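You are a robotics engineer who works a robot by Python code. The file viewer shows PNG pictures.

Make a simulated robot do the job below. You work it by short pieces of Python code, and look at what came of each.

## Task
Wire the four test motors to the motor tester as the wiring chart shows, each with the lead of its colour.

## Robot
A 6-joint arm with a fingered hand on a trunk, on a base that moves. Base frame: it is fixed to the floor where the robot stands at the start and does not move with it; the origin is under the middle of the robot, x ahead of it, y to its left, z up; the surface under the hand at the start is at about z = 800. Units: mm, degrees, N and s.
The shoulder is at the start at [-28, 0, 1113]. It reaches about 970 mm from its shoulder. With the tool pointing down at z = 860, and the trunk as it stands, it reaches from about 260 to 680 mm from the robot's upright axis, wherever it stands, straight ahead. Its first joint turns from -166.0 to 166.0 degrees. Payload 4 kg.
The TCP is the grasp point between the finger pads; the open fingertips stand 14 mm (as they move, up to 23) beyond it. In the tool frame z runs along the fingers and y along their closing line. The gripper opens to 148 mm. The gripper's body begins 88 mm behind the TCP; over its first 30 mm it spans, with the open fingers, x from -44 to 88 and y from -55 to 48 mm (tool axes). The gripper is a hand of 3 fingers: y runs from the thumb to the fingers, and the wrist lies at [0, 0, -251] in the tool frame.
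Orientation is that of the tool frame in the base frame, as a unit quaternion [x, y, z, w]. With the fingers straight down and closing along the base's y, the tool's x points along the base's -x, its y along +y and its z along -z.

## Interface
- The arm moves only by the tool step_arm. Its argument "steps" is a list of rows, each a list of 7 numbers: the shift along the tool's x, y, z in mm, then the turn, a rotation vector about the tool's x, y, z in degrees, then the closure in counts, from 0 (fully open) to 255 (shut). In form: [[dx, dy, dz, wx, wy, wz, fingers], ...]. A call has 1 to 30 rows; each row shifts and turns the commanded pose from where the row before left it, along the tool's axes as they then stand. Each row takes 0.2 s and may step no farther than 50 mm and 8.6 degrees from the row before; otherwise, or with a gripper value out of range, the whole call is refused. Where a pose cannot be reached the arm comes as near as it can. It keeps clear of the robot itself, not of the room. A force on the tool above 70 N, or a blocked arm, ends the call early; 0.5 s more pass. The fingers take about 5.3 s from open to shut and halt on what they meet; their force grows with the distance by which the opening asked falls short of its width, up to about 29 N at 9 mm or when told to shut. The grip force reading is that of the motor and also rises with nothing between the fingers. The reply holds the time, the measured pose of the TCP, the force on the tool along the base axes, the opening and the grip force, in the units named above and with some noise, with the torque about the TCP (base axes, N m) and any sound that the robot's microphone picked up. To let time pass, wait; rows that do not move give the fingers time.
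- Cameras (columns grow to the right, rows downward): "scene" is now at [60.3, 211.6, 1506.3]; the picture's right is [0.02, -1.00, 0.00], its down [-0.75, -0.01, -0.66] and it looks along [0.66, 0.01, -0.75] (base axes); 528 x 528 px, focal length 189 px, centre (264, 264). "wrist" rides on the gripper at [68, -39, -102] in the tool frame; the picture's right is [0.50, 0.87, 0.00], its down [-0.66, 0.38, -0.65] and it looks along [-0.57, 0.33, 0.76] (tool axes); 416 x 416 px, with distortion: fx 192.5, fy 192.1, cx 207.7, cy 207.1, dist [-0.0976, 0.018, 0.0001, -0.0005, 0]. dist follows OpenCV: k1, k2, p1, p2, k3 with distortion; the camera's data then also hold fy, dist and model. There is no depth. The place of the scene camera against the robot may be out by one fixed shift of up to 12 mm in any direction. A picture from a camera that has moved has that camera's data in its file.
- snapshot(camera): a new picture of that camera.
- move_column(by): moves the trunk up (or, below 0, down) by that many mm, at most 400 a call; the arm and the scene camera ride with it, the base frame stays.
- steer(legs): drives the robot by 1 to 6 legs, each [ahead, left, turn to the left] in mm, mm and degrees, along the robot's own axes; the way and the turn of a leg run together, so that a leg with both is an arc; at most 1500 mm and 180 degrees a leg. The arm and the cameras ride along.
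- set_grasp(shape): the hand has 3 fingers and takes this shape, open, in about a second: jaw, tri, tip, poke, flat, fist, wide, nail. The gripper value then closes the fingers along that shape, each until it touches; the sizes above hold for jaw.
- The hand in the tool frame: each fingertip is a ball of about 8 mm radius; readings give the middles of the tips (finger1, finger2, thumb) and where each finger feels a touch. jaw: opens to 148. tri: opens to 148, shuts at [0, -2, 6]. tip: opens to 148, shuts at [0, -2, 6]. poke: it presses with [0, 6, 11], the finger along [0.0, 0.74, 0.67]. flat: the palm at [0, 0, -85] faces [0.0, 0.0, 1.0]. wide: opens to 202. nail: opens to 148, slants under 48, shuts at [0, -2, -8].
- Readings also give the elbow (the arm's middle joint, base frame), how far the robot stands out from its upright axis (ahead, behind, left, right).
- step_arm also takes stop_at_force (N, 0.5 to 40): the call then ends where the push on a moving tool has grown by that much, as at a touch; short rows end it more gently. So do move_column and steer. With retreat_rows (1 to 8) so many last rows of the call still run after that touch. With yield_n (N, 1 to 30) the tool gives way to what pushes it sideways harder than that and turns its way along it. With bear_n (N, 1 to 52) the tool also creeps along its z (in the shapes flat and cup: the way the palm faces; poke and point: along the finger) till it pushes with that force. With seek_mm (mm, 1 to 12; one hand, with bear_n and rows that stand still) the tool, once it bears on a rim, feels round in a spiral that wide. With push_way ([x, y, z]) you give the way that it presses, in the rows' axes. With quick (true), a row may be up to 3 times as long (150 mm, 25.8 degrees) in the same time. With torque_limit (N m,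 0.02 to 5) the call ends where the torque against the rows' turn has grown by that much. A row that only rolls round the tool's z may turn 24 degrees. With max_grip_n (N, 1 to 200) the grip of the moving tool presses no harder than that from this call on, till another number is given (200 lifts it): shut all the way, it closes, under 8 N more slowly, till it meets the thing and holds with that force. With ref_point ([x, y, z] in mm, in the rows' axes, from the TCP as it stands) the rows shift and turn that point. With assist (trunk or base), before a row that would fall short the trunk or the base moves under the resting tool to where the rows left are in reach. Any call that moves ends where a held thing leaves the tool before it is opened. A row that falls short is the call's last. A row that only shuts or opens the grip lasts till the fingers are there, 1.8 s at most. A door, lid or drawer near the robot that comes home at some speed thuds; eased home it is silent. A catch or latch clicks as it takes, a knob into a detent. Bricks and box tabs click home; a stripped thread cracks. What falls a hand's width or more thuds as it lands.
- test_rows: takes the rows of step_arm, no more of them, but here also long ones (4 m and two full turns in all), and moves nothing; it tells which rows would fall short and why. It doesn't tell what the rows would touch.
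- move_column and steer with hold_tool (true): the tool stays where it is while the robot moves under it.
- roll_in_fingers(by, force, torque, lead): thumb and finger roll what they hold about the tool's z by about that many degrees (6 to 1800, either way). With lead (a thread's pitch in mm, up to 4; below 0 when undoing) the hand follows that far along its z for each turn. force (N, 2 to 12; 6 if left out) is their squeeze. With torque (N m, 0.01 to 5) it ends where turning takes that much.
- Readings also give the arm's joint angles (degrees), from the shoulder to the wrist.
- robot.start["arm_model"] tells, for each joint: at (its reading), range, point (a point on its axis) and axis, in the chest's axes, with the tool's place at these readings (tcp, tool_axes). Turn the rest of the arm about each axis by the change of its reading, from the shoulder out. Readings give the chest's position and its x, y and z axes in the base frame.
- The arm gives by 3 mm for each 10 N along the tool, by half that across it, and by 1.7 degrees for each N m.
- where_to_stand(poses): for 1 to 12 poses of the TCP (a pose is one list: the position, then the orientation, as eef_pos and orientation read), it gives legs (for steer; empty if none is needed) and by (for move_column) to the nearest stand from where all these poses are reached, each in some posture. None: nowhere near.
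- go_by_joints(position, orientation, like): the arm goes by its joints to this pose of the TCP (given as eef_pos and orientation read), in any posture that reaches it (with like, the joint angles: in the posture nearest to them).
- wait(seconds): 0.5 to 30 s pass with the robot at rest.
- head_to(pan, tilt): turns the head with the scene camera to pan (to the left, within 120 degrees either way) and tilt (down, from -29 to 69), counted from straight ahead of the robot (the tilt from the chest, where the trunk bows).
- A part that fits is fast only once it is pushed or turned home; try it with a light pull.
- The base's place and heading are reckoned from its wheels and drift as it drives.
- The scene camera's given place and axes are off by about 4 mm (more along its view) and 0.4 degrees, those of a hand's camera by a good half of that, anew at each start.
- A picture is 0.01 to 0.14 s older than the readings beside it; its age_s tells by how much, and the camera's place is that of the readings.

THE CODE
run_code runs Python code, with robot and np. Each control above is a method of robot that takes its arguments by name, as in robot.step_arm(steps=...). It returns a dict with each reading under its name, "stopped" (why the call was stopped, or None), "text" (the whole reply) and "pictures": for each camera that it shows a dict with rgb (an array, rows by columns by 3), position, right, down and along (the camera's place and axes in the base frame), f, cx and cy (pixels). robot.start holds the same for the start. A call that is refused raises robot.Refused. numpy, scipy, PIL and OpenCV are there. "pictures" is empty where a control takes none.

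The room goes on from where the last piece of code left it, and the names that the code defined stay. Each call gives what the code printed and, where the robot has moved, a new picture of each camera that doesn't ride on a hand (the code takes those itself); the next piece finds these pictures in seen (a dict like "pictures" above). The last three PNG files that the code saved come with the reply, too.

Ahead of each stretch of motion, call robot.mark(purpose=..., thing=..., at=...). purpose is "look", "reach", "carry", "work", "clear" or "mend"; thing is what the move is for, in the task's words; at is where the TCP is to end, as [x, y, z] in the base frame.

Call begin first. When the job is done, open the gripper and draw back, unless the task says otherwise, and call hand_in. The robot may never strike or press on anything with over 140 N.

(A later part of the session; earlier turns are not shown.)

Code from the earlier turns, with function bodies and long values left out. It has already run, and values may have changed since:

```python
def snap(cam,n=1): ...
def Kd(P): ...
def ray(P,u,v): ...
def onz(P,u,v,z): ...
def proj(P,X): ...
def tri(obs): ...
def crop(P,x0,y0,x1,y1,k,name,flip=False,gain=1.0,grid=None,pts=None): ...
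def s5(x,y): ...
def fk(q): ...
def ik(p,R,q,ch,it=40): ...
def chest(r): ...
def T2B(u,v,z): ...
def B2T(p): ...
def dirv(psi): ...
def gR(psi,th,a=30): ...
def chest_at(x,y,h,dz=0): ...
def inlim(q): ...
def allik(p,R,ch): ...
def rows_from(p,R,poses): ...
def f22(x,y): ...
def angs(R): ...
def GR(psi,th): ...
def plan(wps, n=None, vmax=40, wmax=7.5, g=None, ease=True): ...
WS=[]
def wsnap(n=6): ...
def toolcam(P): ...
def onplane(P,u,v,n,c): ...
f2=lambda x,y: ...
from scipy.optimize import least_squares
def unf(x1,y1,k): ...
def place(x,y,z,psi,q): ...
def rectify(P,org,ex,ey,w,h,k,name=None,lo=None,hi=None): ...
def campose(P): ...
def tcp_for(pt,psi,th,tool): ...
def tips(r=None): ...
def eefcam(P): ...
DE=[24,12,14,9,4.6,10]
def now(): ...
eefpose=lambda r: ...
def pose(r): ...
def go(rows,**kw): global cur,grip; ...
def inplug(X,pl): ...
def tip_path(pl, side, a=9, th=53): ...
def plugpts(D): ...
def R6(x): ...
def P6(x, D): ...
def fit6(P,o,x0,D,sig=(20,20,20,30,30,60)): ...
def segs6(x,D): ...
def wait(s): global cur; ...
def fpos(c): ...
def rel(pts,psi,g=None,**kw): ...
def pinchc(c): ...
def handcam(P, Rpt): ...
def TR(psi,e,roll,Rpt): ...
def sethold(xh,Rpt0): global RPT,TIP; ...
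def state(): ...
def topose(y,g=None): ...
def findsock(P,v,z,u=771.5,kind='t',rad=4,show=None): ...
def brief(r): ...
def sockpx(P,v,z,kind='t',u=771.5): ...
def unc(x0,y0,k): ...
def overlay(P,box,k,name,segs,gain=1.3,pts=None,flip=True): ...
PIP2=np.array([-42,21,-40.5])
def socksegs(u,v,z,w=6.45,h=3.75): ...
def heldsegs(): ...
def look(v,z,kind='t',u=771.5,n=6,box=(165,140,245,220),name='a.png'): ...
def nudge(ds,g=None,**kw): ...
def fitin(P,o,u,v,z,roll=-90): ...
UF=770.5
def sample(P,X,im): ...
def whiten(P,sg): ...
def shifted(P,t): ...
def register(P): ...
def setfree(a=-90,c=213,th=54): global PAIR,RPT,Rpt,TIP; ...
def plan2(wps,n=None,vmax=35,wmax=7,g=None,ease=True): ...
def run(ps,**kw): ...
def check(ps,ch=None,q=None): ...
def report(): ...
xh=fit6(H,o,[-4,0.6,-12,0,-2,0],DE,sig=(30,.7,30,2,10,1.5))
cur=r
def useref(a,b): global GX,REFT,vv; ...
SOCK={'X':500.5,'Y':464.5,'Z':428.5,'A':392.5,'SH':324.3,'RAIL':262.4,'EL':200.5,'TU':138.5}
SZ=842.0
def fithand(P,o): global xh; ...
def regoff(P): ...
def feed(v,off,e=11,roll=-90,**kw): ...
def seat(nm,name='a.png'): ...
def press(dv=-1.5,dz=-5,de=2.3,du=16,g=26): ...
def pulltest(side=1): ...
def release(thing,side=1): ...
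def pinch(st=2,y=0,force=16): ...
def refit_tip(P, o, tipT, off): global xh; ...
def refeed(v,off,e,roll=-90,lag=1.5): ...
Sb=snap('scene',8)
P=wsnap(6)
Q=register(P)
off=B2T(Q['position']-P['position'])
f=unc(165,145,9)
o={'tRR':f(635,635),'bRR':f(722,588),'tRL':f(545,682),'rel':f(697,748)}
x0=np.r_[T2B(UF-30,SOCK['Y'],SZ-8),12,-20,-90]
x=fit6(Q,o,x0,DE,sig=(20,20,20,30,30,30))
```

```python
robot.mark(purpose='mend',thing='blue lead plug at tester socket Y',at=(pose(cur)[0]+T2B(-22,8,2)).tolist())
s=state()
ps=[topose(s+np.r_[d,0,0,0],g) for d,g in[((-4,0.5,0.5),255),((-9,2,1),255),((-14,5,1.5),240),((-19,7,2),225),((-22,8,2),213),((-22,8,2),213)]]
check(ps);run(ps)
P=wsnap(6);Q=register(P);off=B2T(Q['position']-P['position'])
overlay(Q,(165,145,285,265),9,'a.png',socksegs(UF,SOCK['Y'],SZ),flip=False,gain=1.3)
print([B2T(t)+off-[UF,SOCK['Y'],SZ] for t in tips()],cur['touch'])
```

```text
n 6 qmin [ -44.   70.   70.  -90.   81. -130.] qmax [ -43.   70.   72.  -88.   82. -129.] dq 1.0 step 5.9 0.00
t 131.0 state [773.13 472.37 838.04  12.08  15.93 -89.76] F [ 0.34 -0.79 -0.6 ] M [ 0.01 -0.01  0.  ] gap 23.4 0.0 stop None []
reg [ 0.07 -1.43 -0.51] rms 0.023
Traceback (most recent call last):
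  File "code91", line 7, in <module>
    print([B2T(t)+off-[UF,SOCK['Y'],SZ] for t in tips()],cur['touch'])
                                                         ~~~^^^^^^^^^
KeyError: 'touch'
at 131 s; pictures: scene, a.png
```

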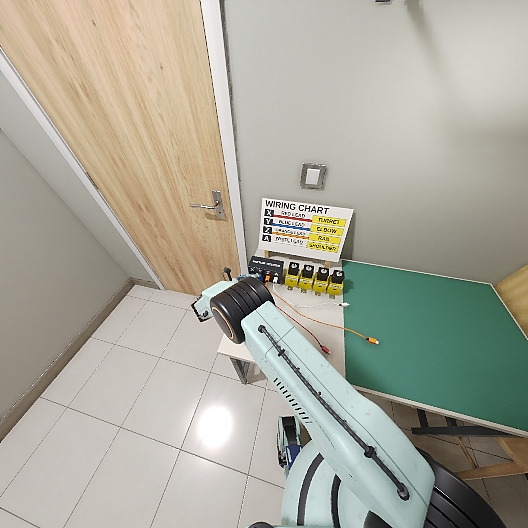

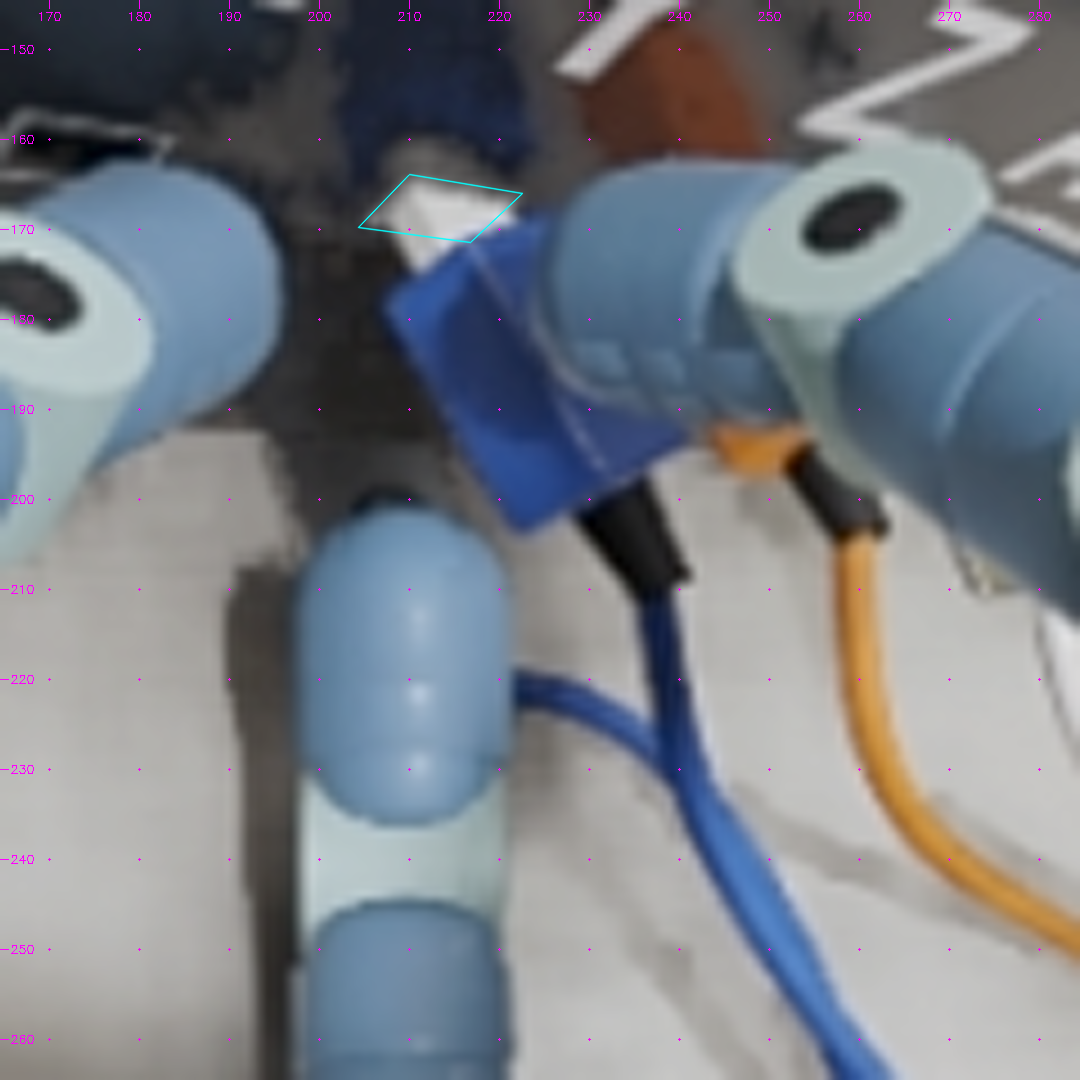

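```python
f=unc(165,145,9)
o={'tRR':f(608,478),'bRR':f(692,436),'tRL':f(522,535),'rel':f(663,590),'tFL':f(382,305),'tFR':f(470,243)}
x=fit6(Q,o,x0,DE,sig=(20,20,20,30,30,30))
S=np.array([UF,SOCK['Y'],SZ])
print('rear',B2T(x[:3])-S,'tip',B2T(x[:3]+R6(x)@[33,0,0])-S)
def fitsock(Q,o,S,x0):
    def res(x):
        M=P6(x,DE);d=R6(x)[:,0];a=B2T(x[:3])-S;d=B2T(d);c=a-d*a[0]/d[0]
        return np.r_[np.concatenate([proj(Q,M[k])[0]-v for k,v in o.items()])/.4,c[1:]/.8]
    s=least_squares(res,x0);x=s.x;print('ang',x[3:],'rear',B2T(x[:3])-S,'tip',B2T(x[:3]+R6(x)@[33,0,0])-S,'res',np.abs(s.fun).max());return x
x2=fitsock(Q,o,S,x)
overlay(Q,(185,150,265,230),13,'a.png',segs6(x2,DE)+socksegs(UF,SOCK['Y'],SZ),flip=False,gain=1.3)
crop(Q,195,155,245,205,20,'b.png',gain=1.3)
print([B2T(t)+off-S for t in tips()],cur['fingertips'],B2T(pose(cur)[0]+pose(cur)[1]@PIP2))
print(xh,TIP)
```

```text
fit [637.45 594.49 835.16  30.91  -3.76 -90.57] sd [0.72 0.87 0.83 1.47 1.19 1.76] maxres 0.6741094585904648
rear [-23.38 -15.54  -6.84] tip [ 7.77 -4.86 -4.68]
ang [ 34.82  -6.69 -91.43] rear [-25.   -12.03  -3.93] tip [ 5.21  0.69 -0.09] res 3.070933098775086
[array([-21.35,   3.96,  16.5 ]), array([-29.78,   4.93, -16.12]), array([-10.95,  31.15,  -2.45])] [[16.8, 10.3, 6.5], [-16.9, 10.4, 6.3], [0.2, -20.2, 5.9]] [690.16 485.74 813.64]
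[-5.1  -3.31 -9.63  1.82  6.03 -1.2 ] [ 2.27 -5.68 30.11]
at 131 s; pictures: a.png, b.png
```

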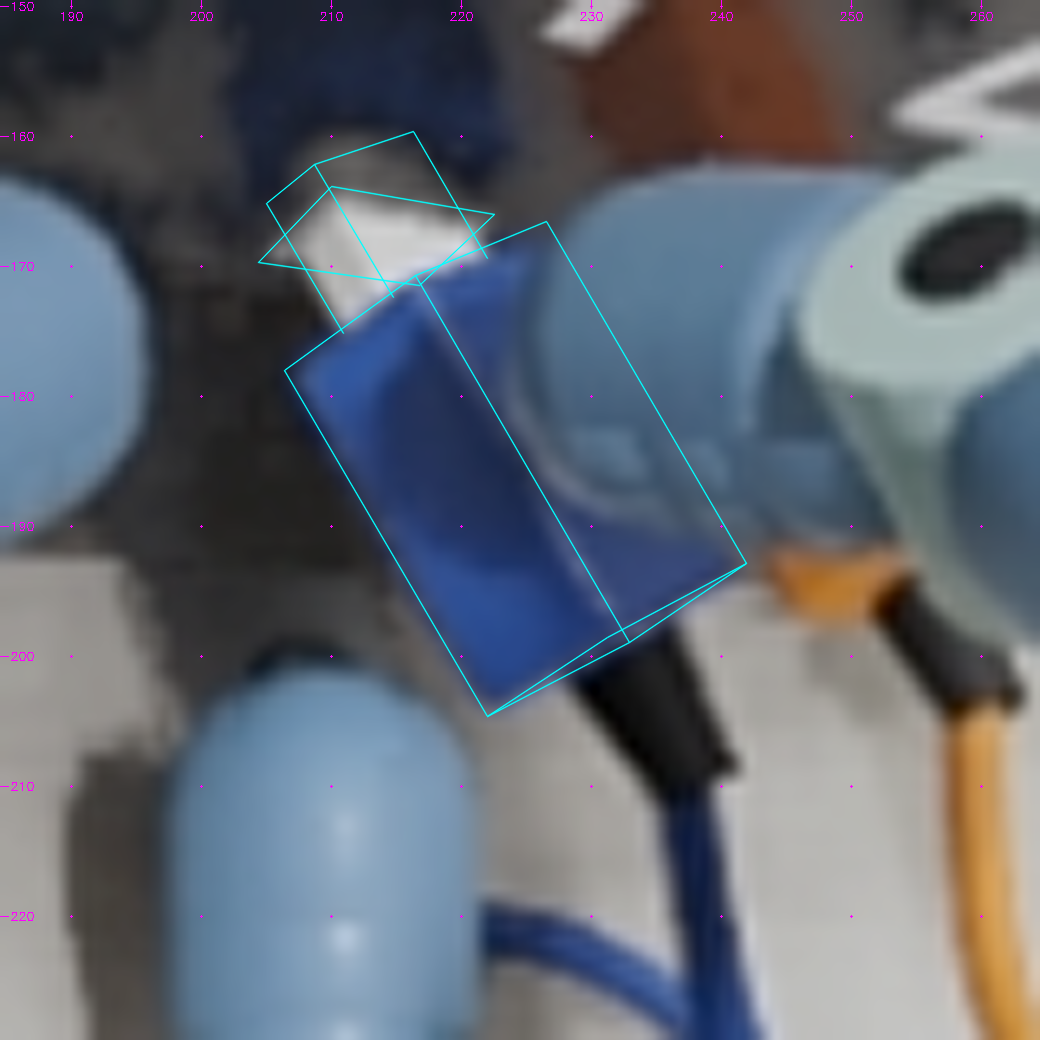

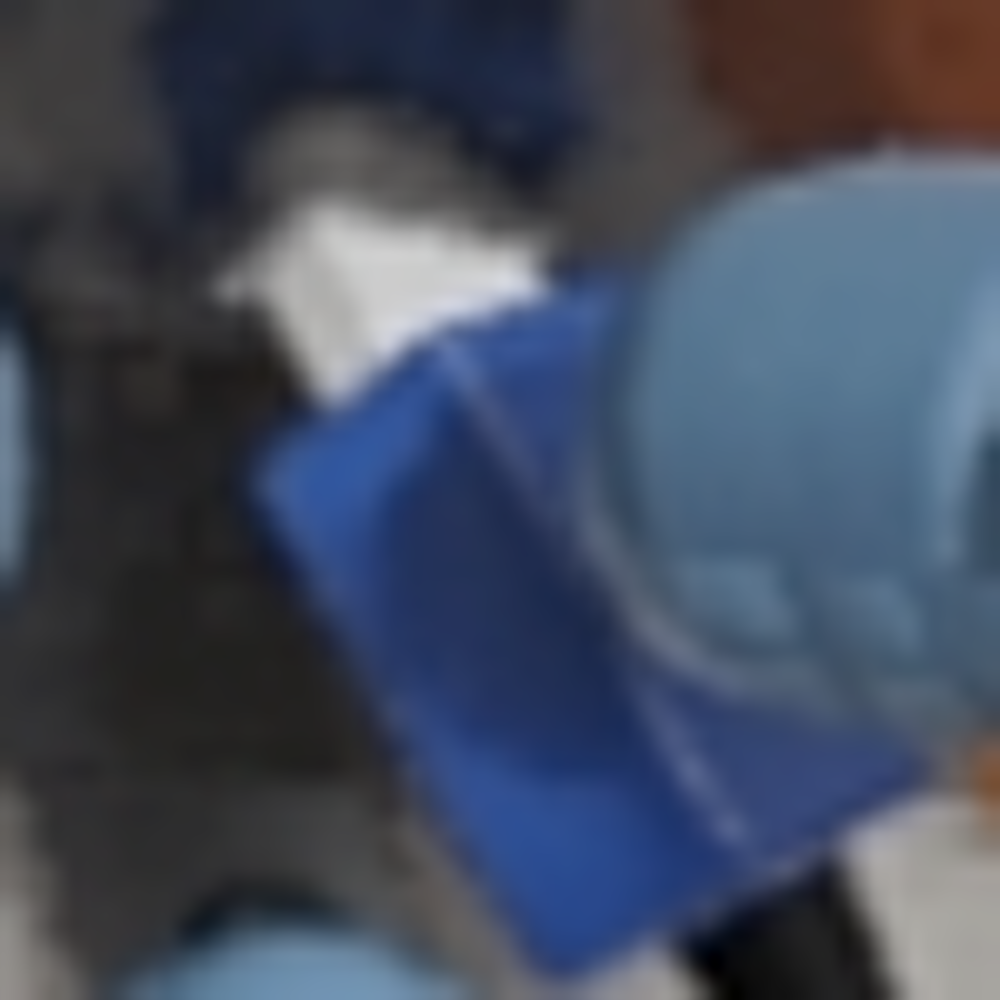

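```python
setfree(a=-90);s=state();print(s,s[:3]+off-S)
tg=np.r_[S-off+[-25.5,-15.5,-2.3],s[3]+8,s[4]+2,s[5]]
robot.mark(purpose='mend',thing='blue lead plug at tester socket Y',at=topose(tg)[0].tolist())
d=tg-s
ps=[topose(s+d*np.array([a,b,a,a,a,a]),g) for a,b,g in[(.4,.05,208),(.8,.2,208),(1,.45,208),(1,.7,208),(1,.9,208),(1,1,208)]]
check(ps);print([B2T(p+R@PIP2).round(1) for p,R,g in ps]);print([B2T(ps[-1][0]+ps[-1][1]@t)+off-S for t in fpos(208)])
overlay(Q,(0,0,416,416),2.5,'a.png',[],pts=proj(Q,[p+R@PIP2 for p,R,g in ps]),flip=False,gain=1.1)
```

```text
[744.33 470.99 842.9   18.24  13.87 -86.87] [-26.1    5.06   0.39]
n 6 qmin [ -43.   64.   75.  -98.   76. -128.] qmax [ -42.   68.   85.  -92.   80. -123.] dq 4.0 step 5.2 3.30
[array([689.3, 481.6, 813.3]), array([688.6, 475.3, 813. ]), array([688.3, 468.6, 812.8]), array([688.3, 463.4, 812.8]), array([688.3, 459.3, 812.8]), array([688.3, 457.2, 812.8])]
[array([-20.55, -15.9 ,  15.78]), array([-30.97, -16.44, -20.21]), array([-13.69,  13.7 ,  -6.15])]
at 131 s; pictures: a.png
```

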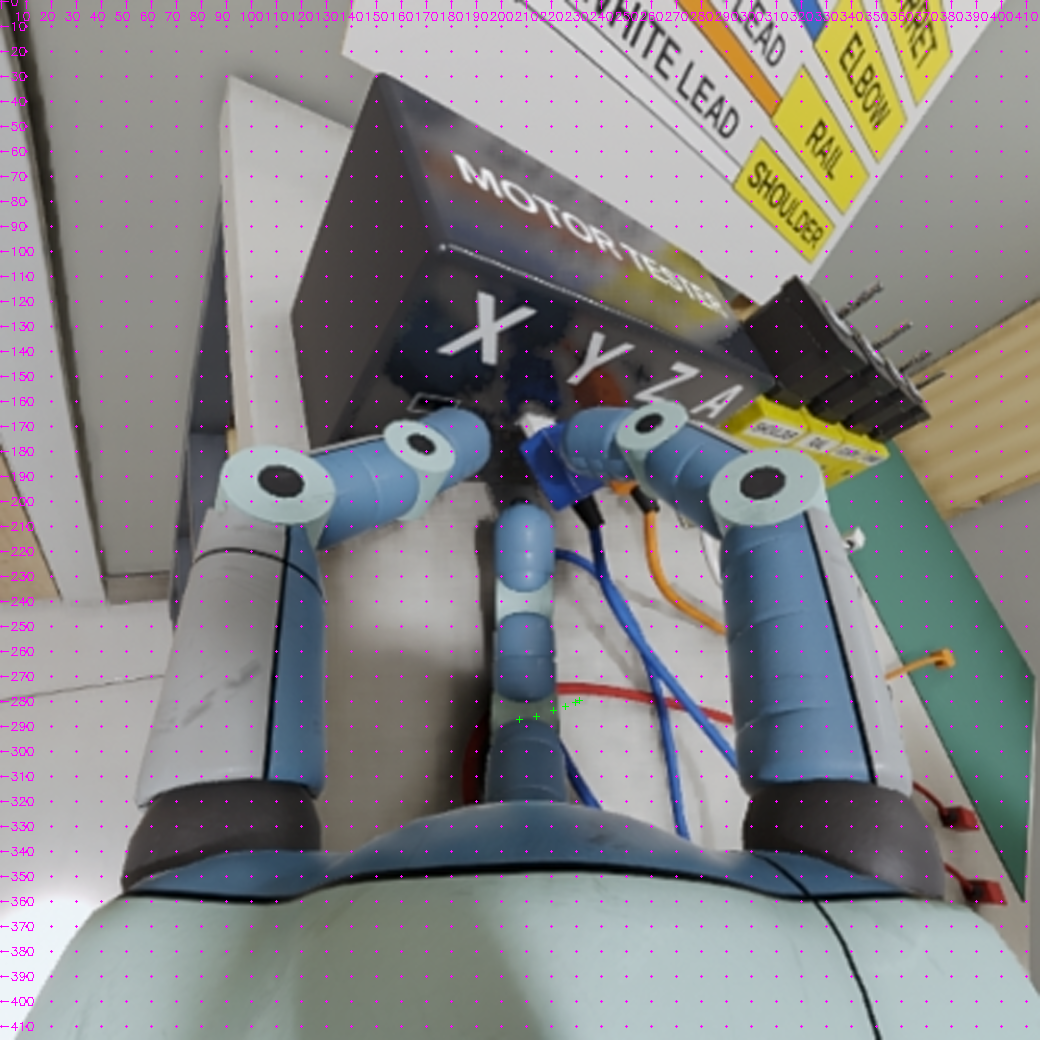

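```python
tg[3]=25;tg[5]=-89;d=tg-s
ps=[topose(s+d*np.array([a,b,a,a,a,a]),g) for a,b,g in[(.4,.05,208),(.8,.2,208),(1,.45,208),(1,.7,208),(1,.9,208),(1,1,208)]]
check(ps);run(ps,stop_at_force=4)
P=wsnap(6);Q=register(P);off=B2T(Q['position']-P['position'])
overlay(Q,(165,140,255,230),12,'a.png',segs6(x2,DE)+socksegs(UF,SOCK['Y'],SZ),flip=False,gain=1.3)
print([B2T(t)+off-S for t in tips()],cur.get('touch'))
```

```text
n 6 qmin [ -43.   66.   75.  -97.   78. -129.] qmax [ -42.   69.   83.  -91.   80. -125.] dq 4.0 step 5.2 3.14
t 132.7 state [743.69 450.39 840.24  24.88  16.   -88.95] F [ 0.71 -0.05  1.2 ] M [-0.01  0.02 -0.02] gap 26.1 0.1 stop None []
reg [ 0.28 -0.46 -0.8 ] rms 0.024
[array([-21.45, -14.92,  15.57]), array([-31.98, -16.39, -20.18]), array([-14.05,  15.  ,  -7.66])] None
at 133 s; pictures: scene, a.png
```

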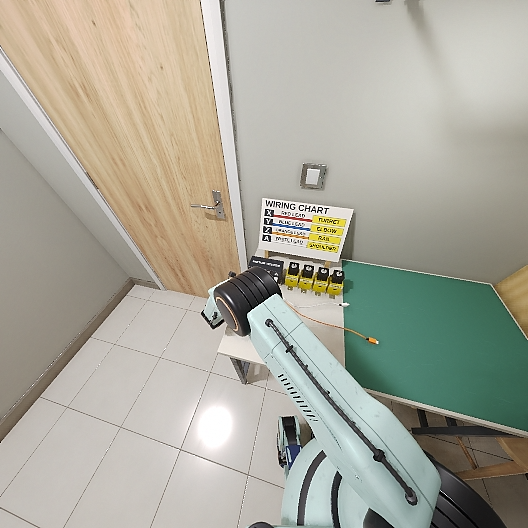

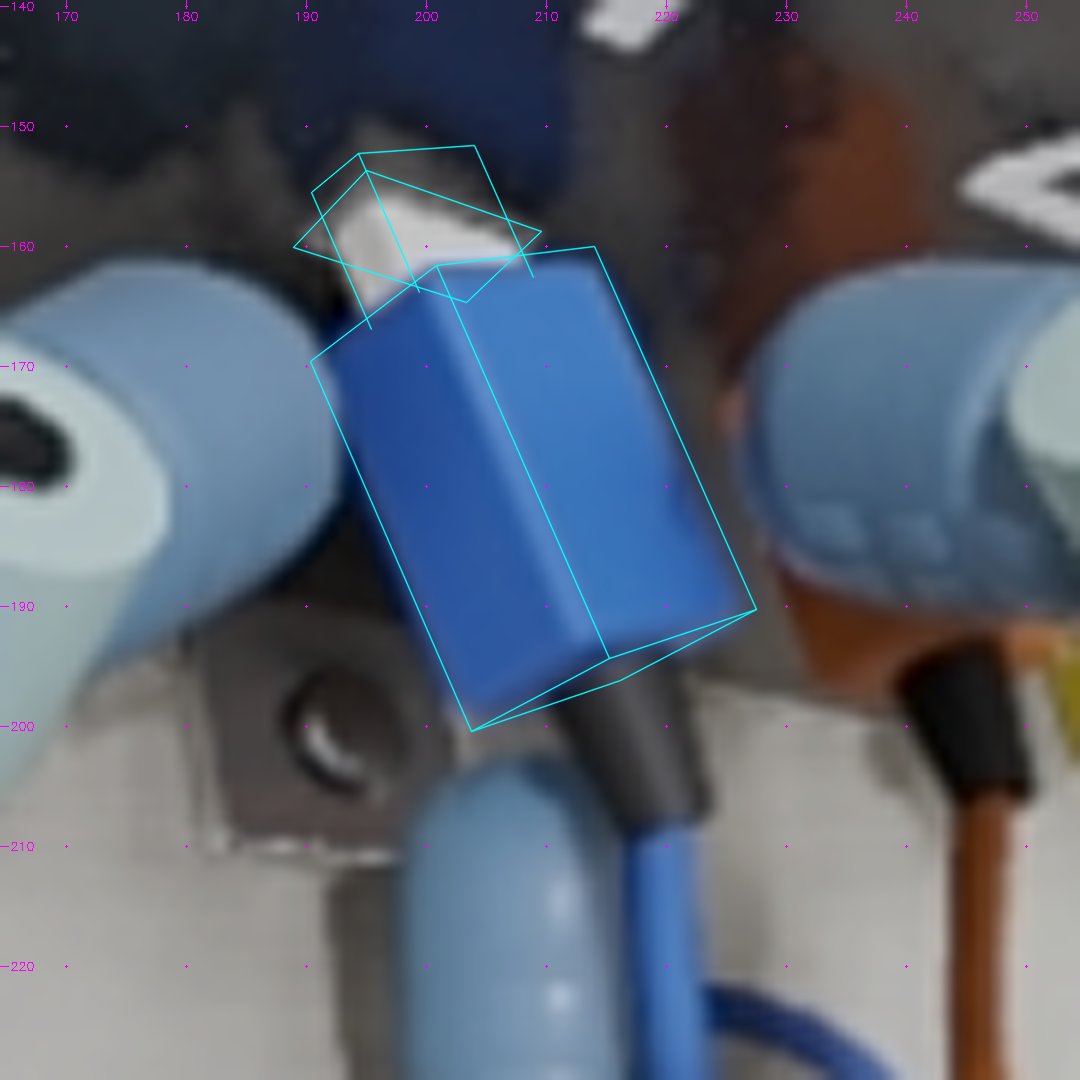

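```python
f=unc(165,140,12)
o2={'tRR':f(592,648),'bRR':f(742,612),'tRL':f(458,724),'rel':f(668,818),'bFR':f(592,258),'tFR':f(425,268)}
Q1=register(WS[-2])
def res(x):
    M=P6(x,DE);return np.r_[np.concatenate([proj(Q1,M[k])[0]-v for k,v in o.items()]),np.concatenate([proj(Q,M[k])[0]-v for k,v in o2.items()])]
s_=least_squares(res,x2);x3=s_.x;print('ang',x3[3:],'rear',B2T(x3[:3])-S,'tip',B2T(x3[:3]+R6(x3)@[33,0,0])-S,'res',np.abs(s_.fun).max())
for k in ('tRR','bRR','tRL','rel','tFR'): print(k,B2T(tri([(Q1,*o[k]),(Q,*o2[k])])[0])-S)
x4=fitsock(Q,o2,S,x2)
```

```text
reg [ 0.07 -1.43 -0.51] rms 0.023
ang [ 31.45  -4.33 -91.27] rear [-24.61 -12.34  -4.69] tip [ 6.41 -1.38 -2.2 ] res 1.1511721871000304
tRR [-27.67  -4.92   1.89]
bRR [-23.71 -16.81   2.81]
tRL [-29.    -1.12  -5.79]
rel [-36.23 -10.52  -1.14]
tFR [-9.49  6.78  7.28]
ang [ 32.68  -5.7  -90.84] rear [-25.22 -10.95  -3.91] tip [ 5.5   0.65 -0.64] res 1.8858945594132592
at 133 s; pictures: none, as the robot has not moved
```

```python
s=state()
ps=[topose(s+np.r_[d,0,0,0],g) for d,g in[((1.5,.5,0),216),((2,.7,0),224),((2,.7,0),255),((2,.7,0),255)]]
run(ps,max_grip_n=12)
P=wsnap(6);Q=register(P);off=B2T(Q['position']-P['position'])
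overlay(Q,(165,140,255,230),12,'a.png',segs6(x3,DE)+socksegs(UF,SOCK['Y'],SZ),flip=False,gain=1.3)
print([B2T(t)+off-S for t in tips()],cur['fingertips'],cur.get('touch'))
```

```text
t 134.2 state [746.34 450.79 839.58  24.96  15.89 -89.  ] F [-0.69  0.17 -0.13] M [0.01 0.02 0.01] gap 19.2 10.0 stop None []
reg [-0.57 -0.65  0.06] rms 0.025
[array([-22.25,  -9.27,   9.19]), array([-28.57, -11.32, -14.1 ]), array([-17.18,   7.83,  -6.02])] [[12.0, 6.2, 3.1], [-12.2, 7.0, 3.7], [-0.5, -13.6, 4.3]] [[6.0, 4.9, 6.2], [-6.6, 6.3, 5.1], [0.2, -8.8, 7.8]]
at 134 s; pictures: scene, a.png
```

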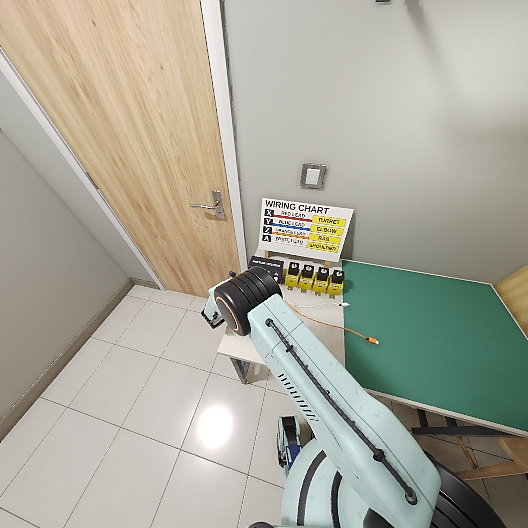

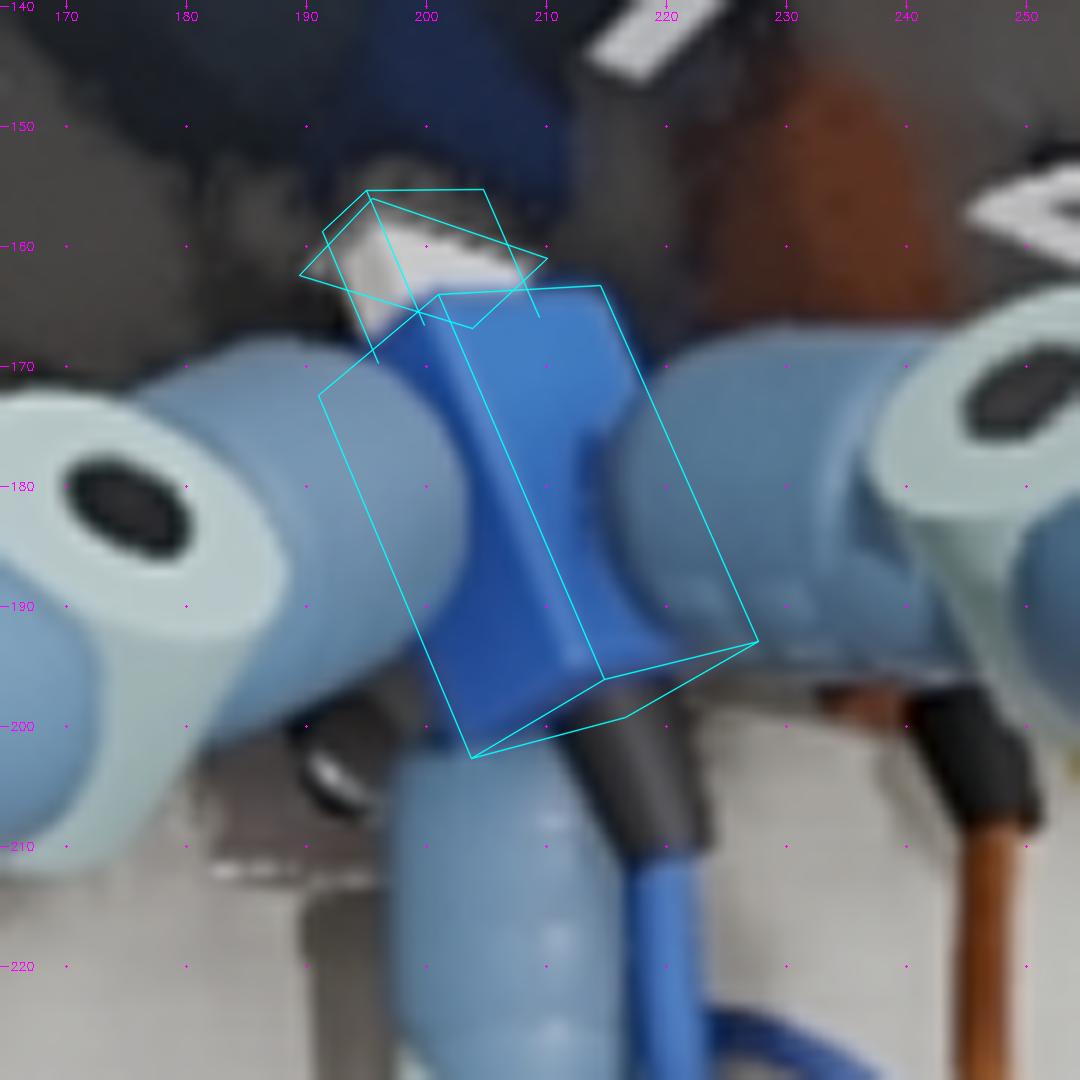

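```python
TIP=np.array(cur['fingertips'])[:2].mean(0);s=state();print(s[:3]+off-S)
tg=np.r_[S-off+[-27,1.5,0.8],9,17.5,-89.5];d=tg-s
robot.mark(purpose='work',thing='blue lead plug into tester socket Y',at=(topose(tg)[0]+T2B(5,0,0)).tolist())
ps=[topose(s+d*np.array([b,a,a,a,a,a])) for a,b in[(.15,.3),(.4,.65),(.65,.9),(.87,1),(1,1)]]
check(ps);run(ps)
P=wsnap(6);Q=register(P);off=B2T(Q['position']-P['position'])
overlay(Q,(165,140,255,230),12,'a.png',segs6([*T2B(UF-24,SOCK['Y'],SZ),12,0,-90],DE)[:9]+socksegs(UF,SOCK['Y'],SZ),flip=False,gain=1.3)
print([B2T(t)+off-S for t in tips()],cur['fingertips'],cur.get('touch'))
```

```text
[-25.41 -10.29  -2.46]
n 5 qmin [ -43.   67.   60.  -94.   79. -140.] qmax [ -42.   74.   80.  -80.   87. -127.] dq 6.0 step 3.0 3.98
t 135.7 state [742.82 466.81 842.02   8.82  17.81 -89.69] F [-1.   -1.32 -0.4 ] M [-0.01  0.   -0.01] gap 18.5 11.7 stop None []
reg [ 0.32 -2.01 -0.25] rms 0.033
[array([-23.08,  -0.04,  10.78]), array([-31.07,   0.07, -11.76]), array([-16.16,  15.14,  -3.05])] [[11.7, 6.2, 4.0], [-12.2, 7.0, 3.7], [0.3, -12.2, 3.0]] [[6.2, 4.8, 5.6], [-7.3, 5.3, 4.0], [0.1, -6.7, 7.0]]
at 136 s; pictures: scene, a.png
```

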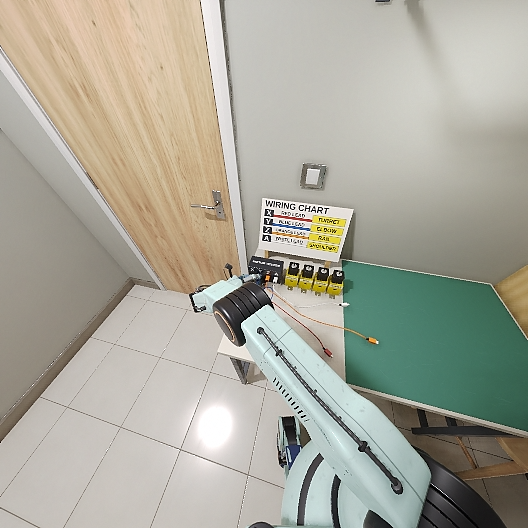

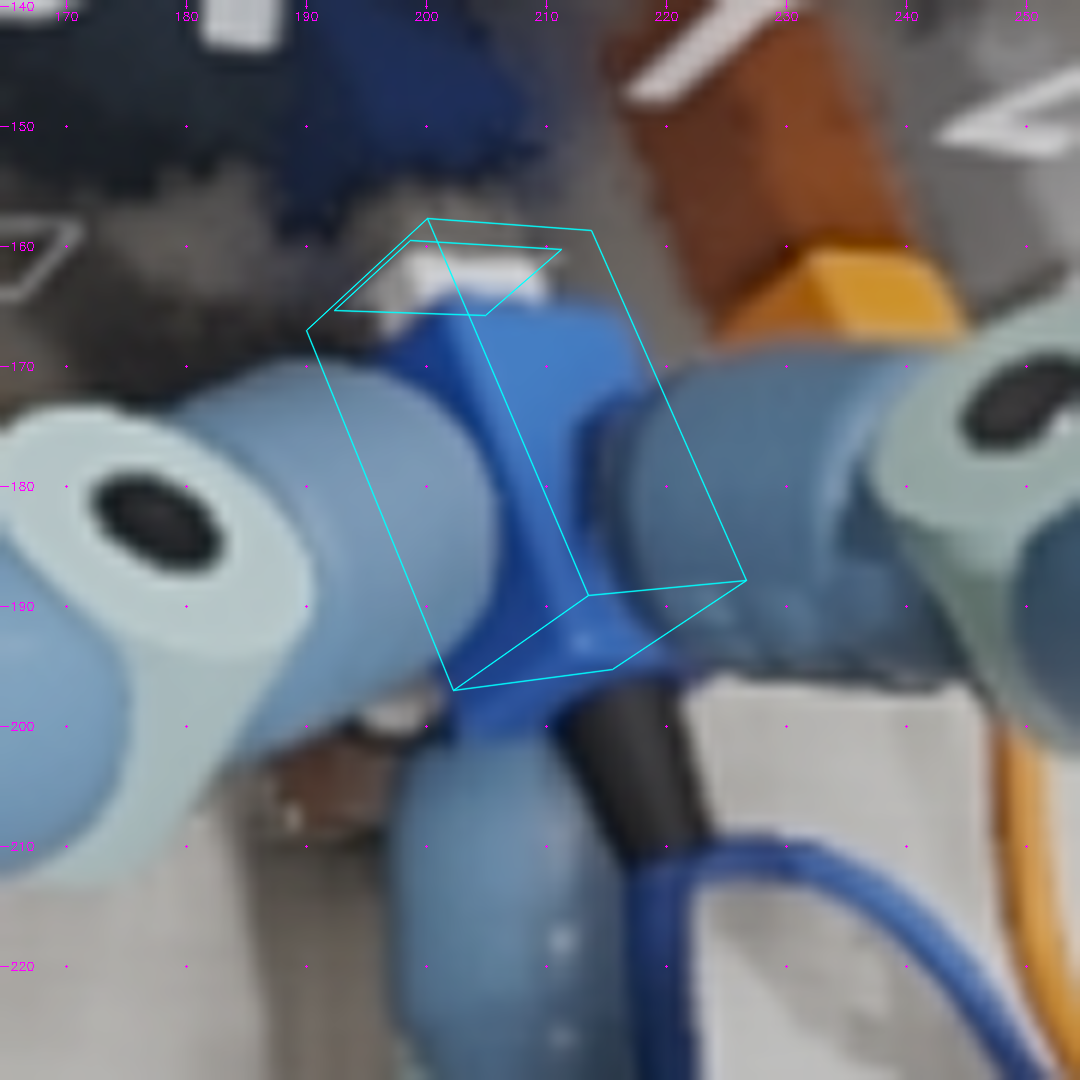

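```python
r=nudge([(2,-.1,0),(5,-.3,0),(8,-.6,0),(11,-.9,0),(13.5,-1.2,0),(13.5,-1.2,0),(13.5,-1.2,0)],max_grip_n=24)
P=wsnap(6);Q=register(P);off=B2T(Q['position']-P['position'])
overlay(Q,(165,140,255,230),12,'a.png',segs6([*T2B(UF-24,SOCK['Y'],SZ),12,0,-90],DE)[:9]+socksegs(UF,SOCK['Y'],SZ),flip=False,gain=1.3)
print([B2T(t)+off-S for t in tips()],cur['fingertips'],cur.get('touch'))
```

```text
t 137.4 state [750.15 468.05 844.28   8.77  17.81 -89.97] F [-16.13   2.5    0.69] M [-0.11 -0.04 -0.09] gap 18.6 23.8 stop None []
reg [ 0.63 -0.84 -0.77] rms 0.037
[array([-18.33,   0.41,  10.7 ]), array([-22.35,   6.03, -10.28]), array([-16.34,  13.75,   0.43])] [[9.1, 9.2, 3.6], [-12.2, 3.5, 2.3], [-0.3, -4.2, -0.8]] [[5.0, 9.8, 6.4], [-6.6, 3.7, 1.9], [-1.9, -2.5, 4.3]]
at 137 s; pictures: scene, a.png
```

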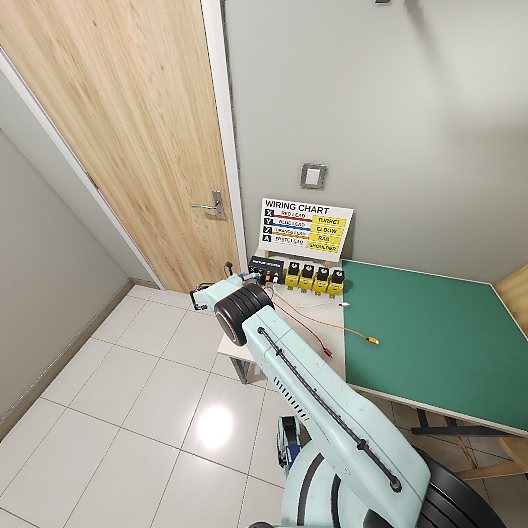

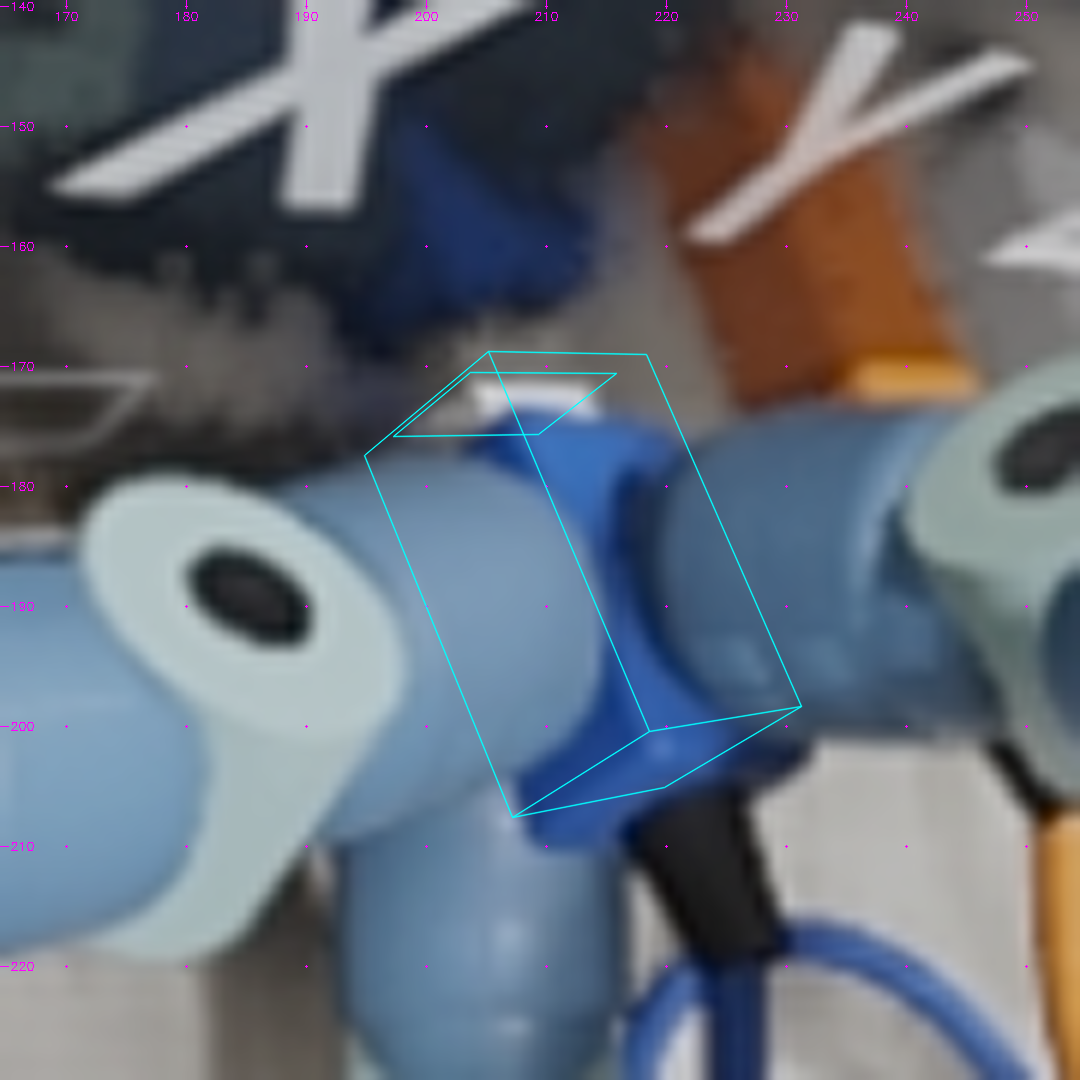

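```python
s=state()
ps=[topose(s+np.r_[d,0],g) for d,g in[((-3.5,.3,0,0,0),255),((-7,.6,0,0,0),255),((-7,.6,0,0,0),220),((-12,1.3,0,1,-1),220),((-19,2.2,.3,2,-2.5),220),((-24.8,2.7,.5,3,-3.8),228),((-24.8,2.7,.5,3,-3.8),239)]]
run(ps,max_grip_n=24)
def look(nm,box=(165,135,255,225)):
    global P,Q,off
    S=np.array([UF,SOCK[nm],SZ])
    P=wsnap(6);Q=register(P);off=B2T(Q['position']-P['position'])
    overlay(Q,box,12,'a.png',segs6([*T2B(UF-24,SOCK[nm],SZ),12,0,-90],DE)[:9]+socksegs(UF,SOCK[nm],SZ),flip=False,gain=1.3)
    print([(B2T(t)+off-S).round(1).tolist() for t in tips()],cur['fingertips'],cur.get('touch'))
look('Y')
```

```text
t 140.1 state [733.25 467.65 843.17  11.73  13.71 -89.85] F [-1.26 -0.65  1.3 ] M [-0.   -0.06 -0.04] gap 12.4 4.5 stop None []
reg [-0.29 -0.57 -0.36] rms 0.026
[[-33.7, 4.0, 10.5], [-37.6, 4.8, -8.0], [-28.7, 15.0, -0.9]] [[10.2, 4.6, 3.7], [-8.7, 3.6, 3.7], [0.3, -8.7, 3.3]] [[6.9, 5.4, 11.2], [-3.2, 4.8, 5.1], None]
at 140 s; pictures: scene, a.png
```

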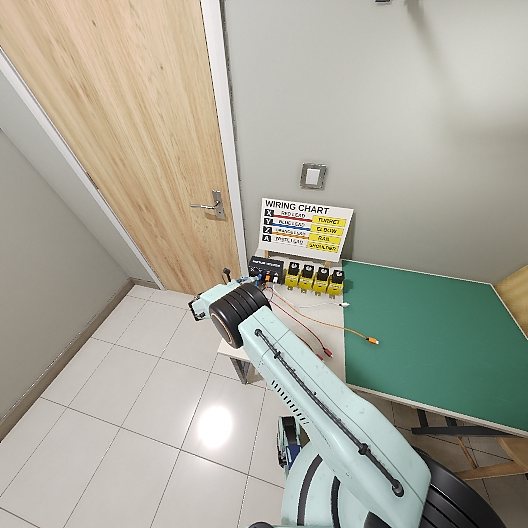

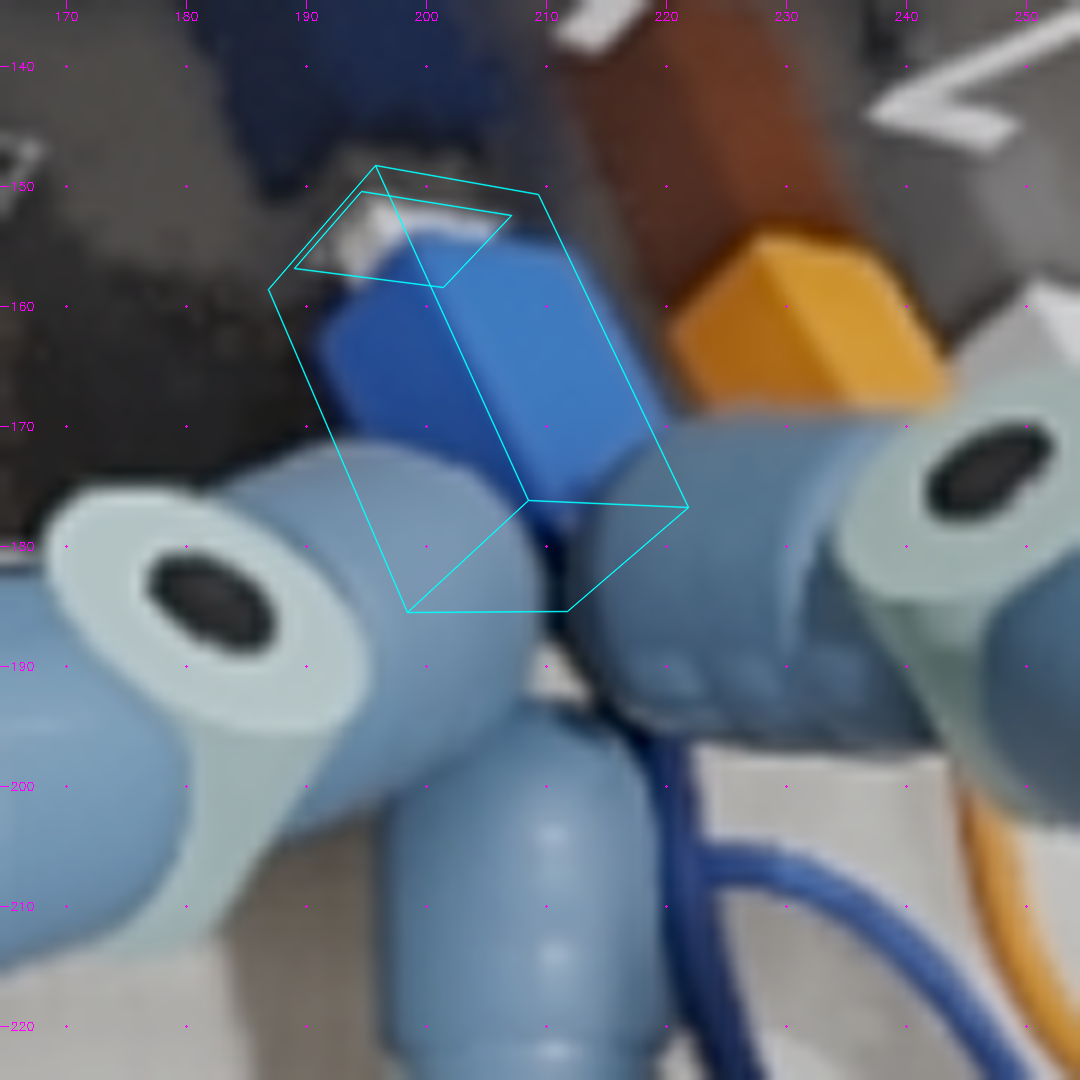

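```python
r=nudge([(.3,-1.5,-1.3),(2,-2.2,-2),(5,-2.5,-2.3),(8,-2.8,-2.6),(11,-3,-2.9),(13.5,-3.2,-3.2),(13.5,-3.2,-3.2),(13.5,-3.2,-3.2)])
look('Y')
```

```text
t 141.9 state [738.23 465.31 839.49  11.48  13.9  -89.88] F [-5.13 -1.06  0.1 ] M [ 0.04  0.02 -0.05] gap 12.3 5.0 stop stopped in row 5: the held thing left the tool; the commanded pose is now the measured one []
reg [ 0.04 -0.84 -0.84] rms 0.025
[[-28.7, 0.3, 6.3], [-33.5, 1.2, -12.9], [-24.5, 11.7, -5.1]] [[10.1, 5.6, 4.1], [-9.7, 5.0, 3.6], [0.0, -7.5, 2.8]] [[3.9, 4.0, 6.6], [-6.9, 5.2, 7.4], None]
at 142 s; pictures: scene, a.png
```

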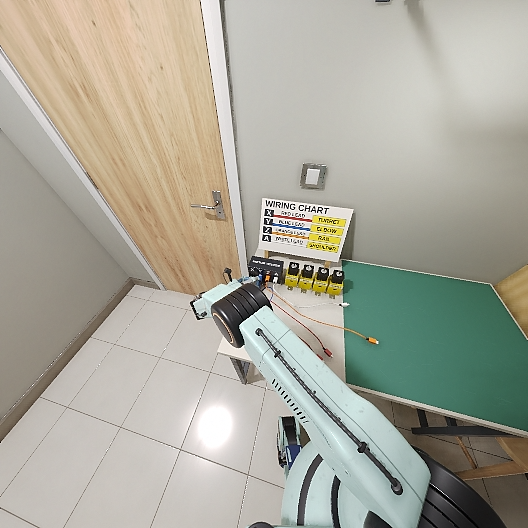

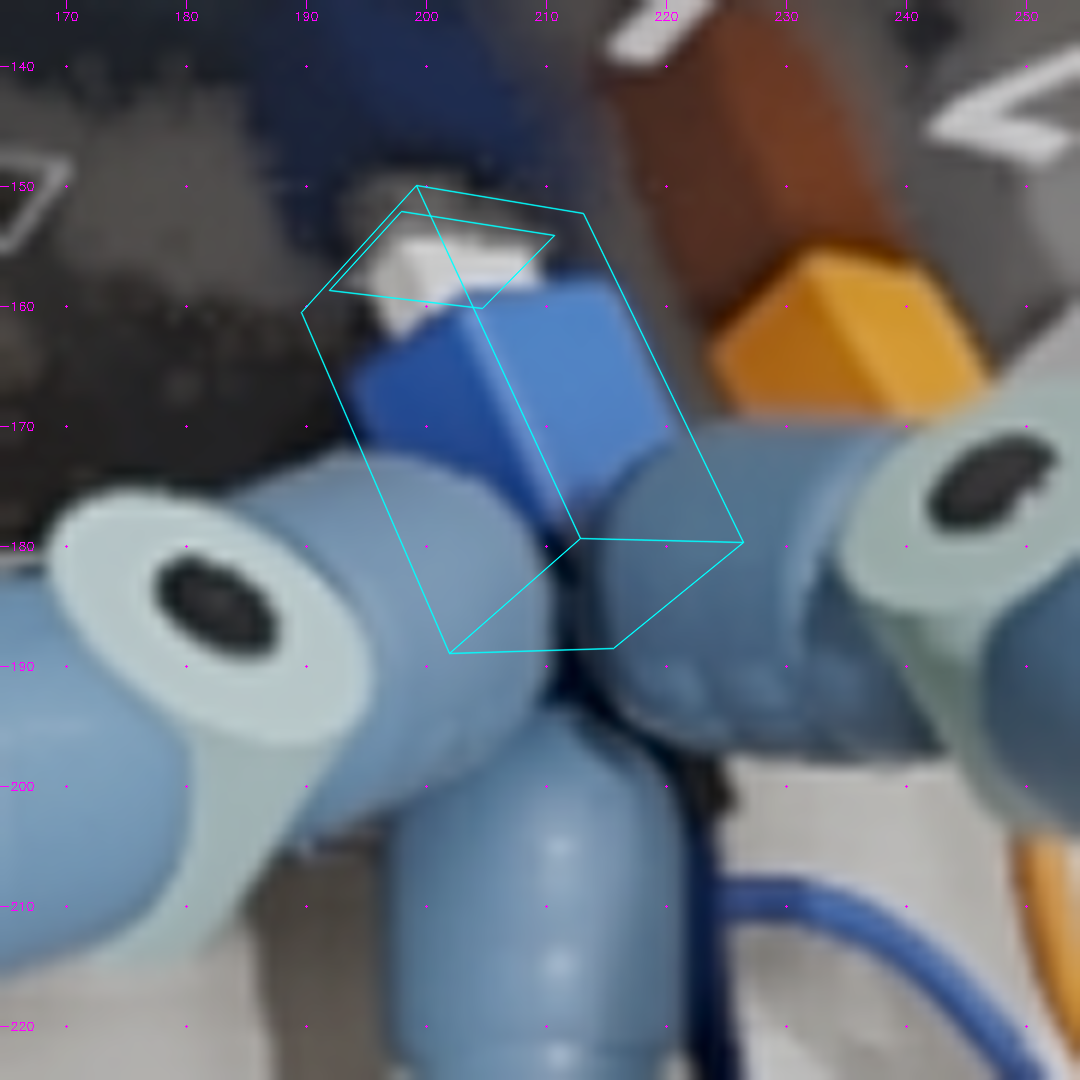

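```python
f=unc(165,135,12)
def fitlines(Q,o,lines,S,x0):
    def res(x):
        M=P6(x,DE);d=B2T(R6(x)[:,0]);a=B2T(x[:3])-S;c=a-d*a[0]/d[0];L=[]
        for (ka,kb),pt in lines:
            A,B=proj(Q,[M[ka],M[kb]]);n=np.array([B[1]-A[1],A[0]-B[0]]);L.append((np.array(pt)-A)@n/np.linalg.norm(n))
        return np.r_[np.concatenate([proj(Q,M[k])[0]-v for k,v in o.items()])/.4,np.array(L)/.3,c[1:]/.8,(x[5]+90)/5]
    s=least_squares(res,x0);x=s.x;print('ang',x[3:],'sd',np.sqrt(np.diag(np.linalg.inv(s.jac.T@s.jac))),'rear',B2T(x[:3])-S,'tip',B2T(x[:3]+R6(x)@[33,0,0])-S,'res',np.abs(s.fun).max());return x
x5=fitlines(Q,{'tFR':f(470,288),'bFR':f(612,273),'tFL':f(343,378)},[(('tFR','tRR'),f(568,505)),(('bFR','bRR'),f(675,420)),(('tFL','tRL'),f(372,448))],S,np.r_[T2B(*(S+[-27,-3,-5])),18,-10,-90])
overlay(Q,(165,135,255,225),12,'a.png',segs6(x5,DE)+socksegs(UF,SOCK['Y'],SZ),flip=False,gain=1.5,pts=proj(Q,P6(x5,DE)['rel']))
p,R=pose(cur)
for t in cur['touch'][:2]: print(B2T(p+R@t)+off-S)
print(B2T(p+R@PIP2))
```

```text
ang [ 23.6  -10.44 -89.57] sd [0.69 0.74 0.7  1.65 1.46 1.14] rear [-27.13  -6.2   -5.11] tip [4.66 0.32 0.86] res 0.9953652470985475
[-27.27   0.14  -0.46]
[-29.93  -1.25 -10.93]
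[685.61 480.03 809.41]
at 142 s; pictures: a.png
```

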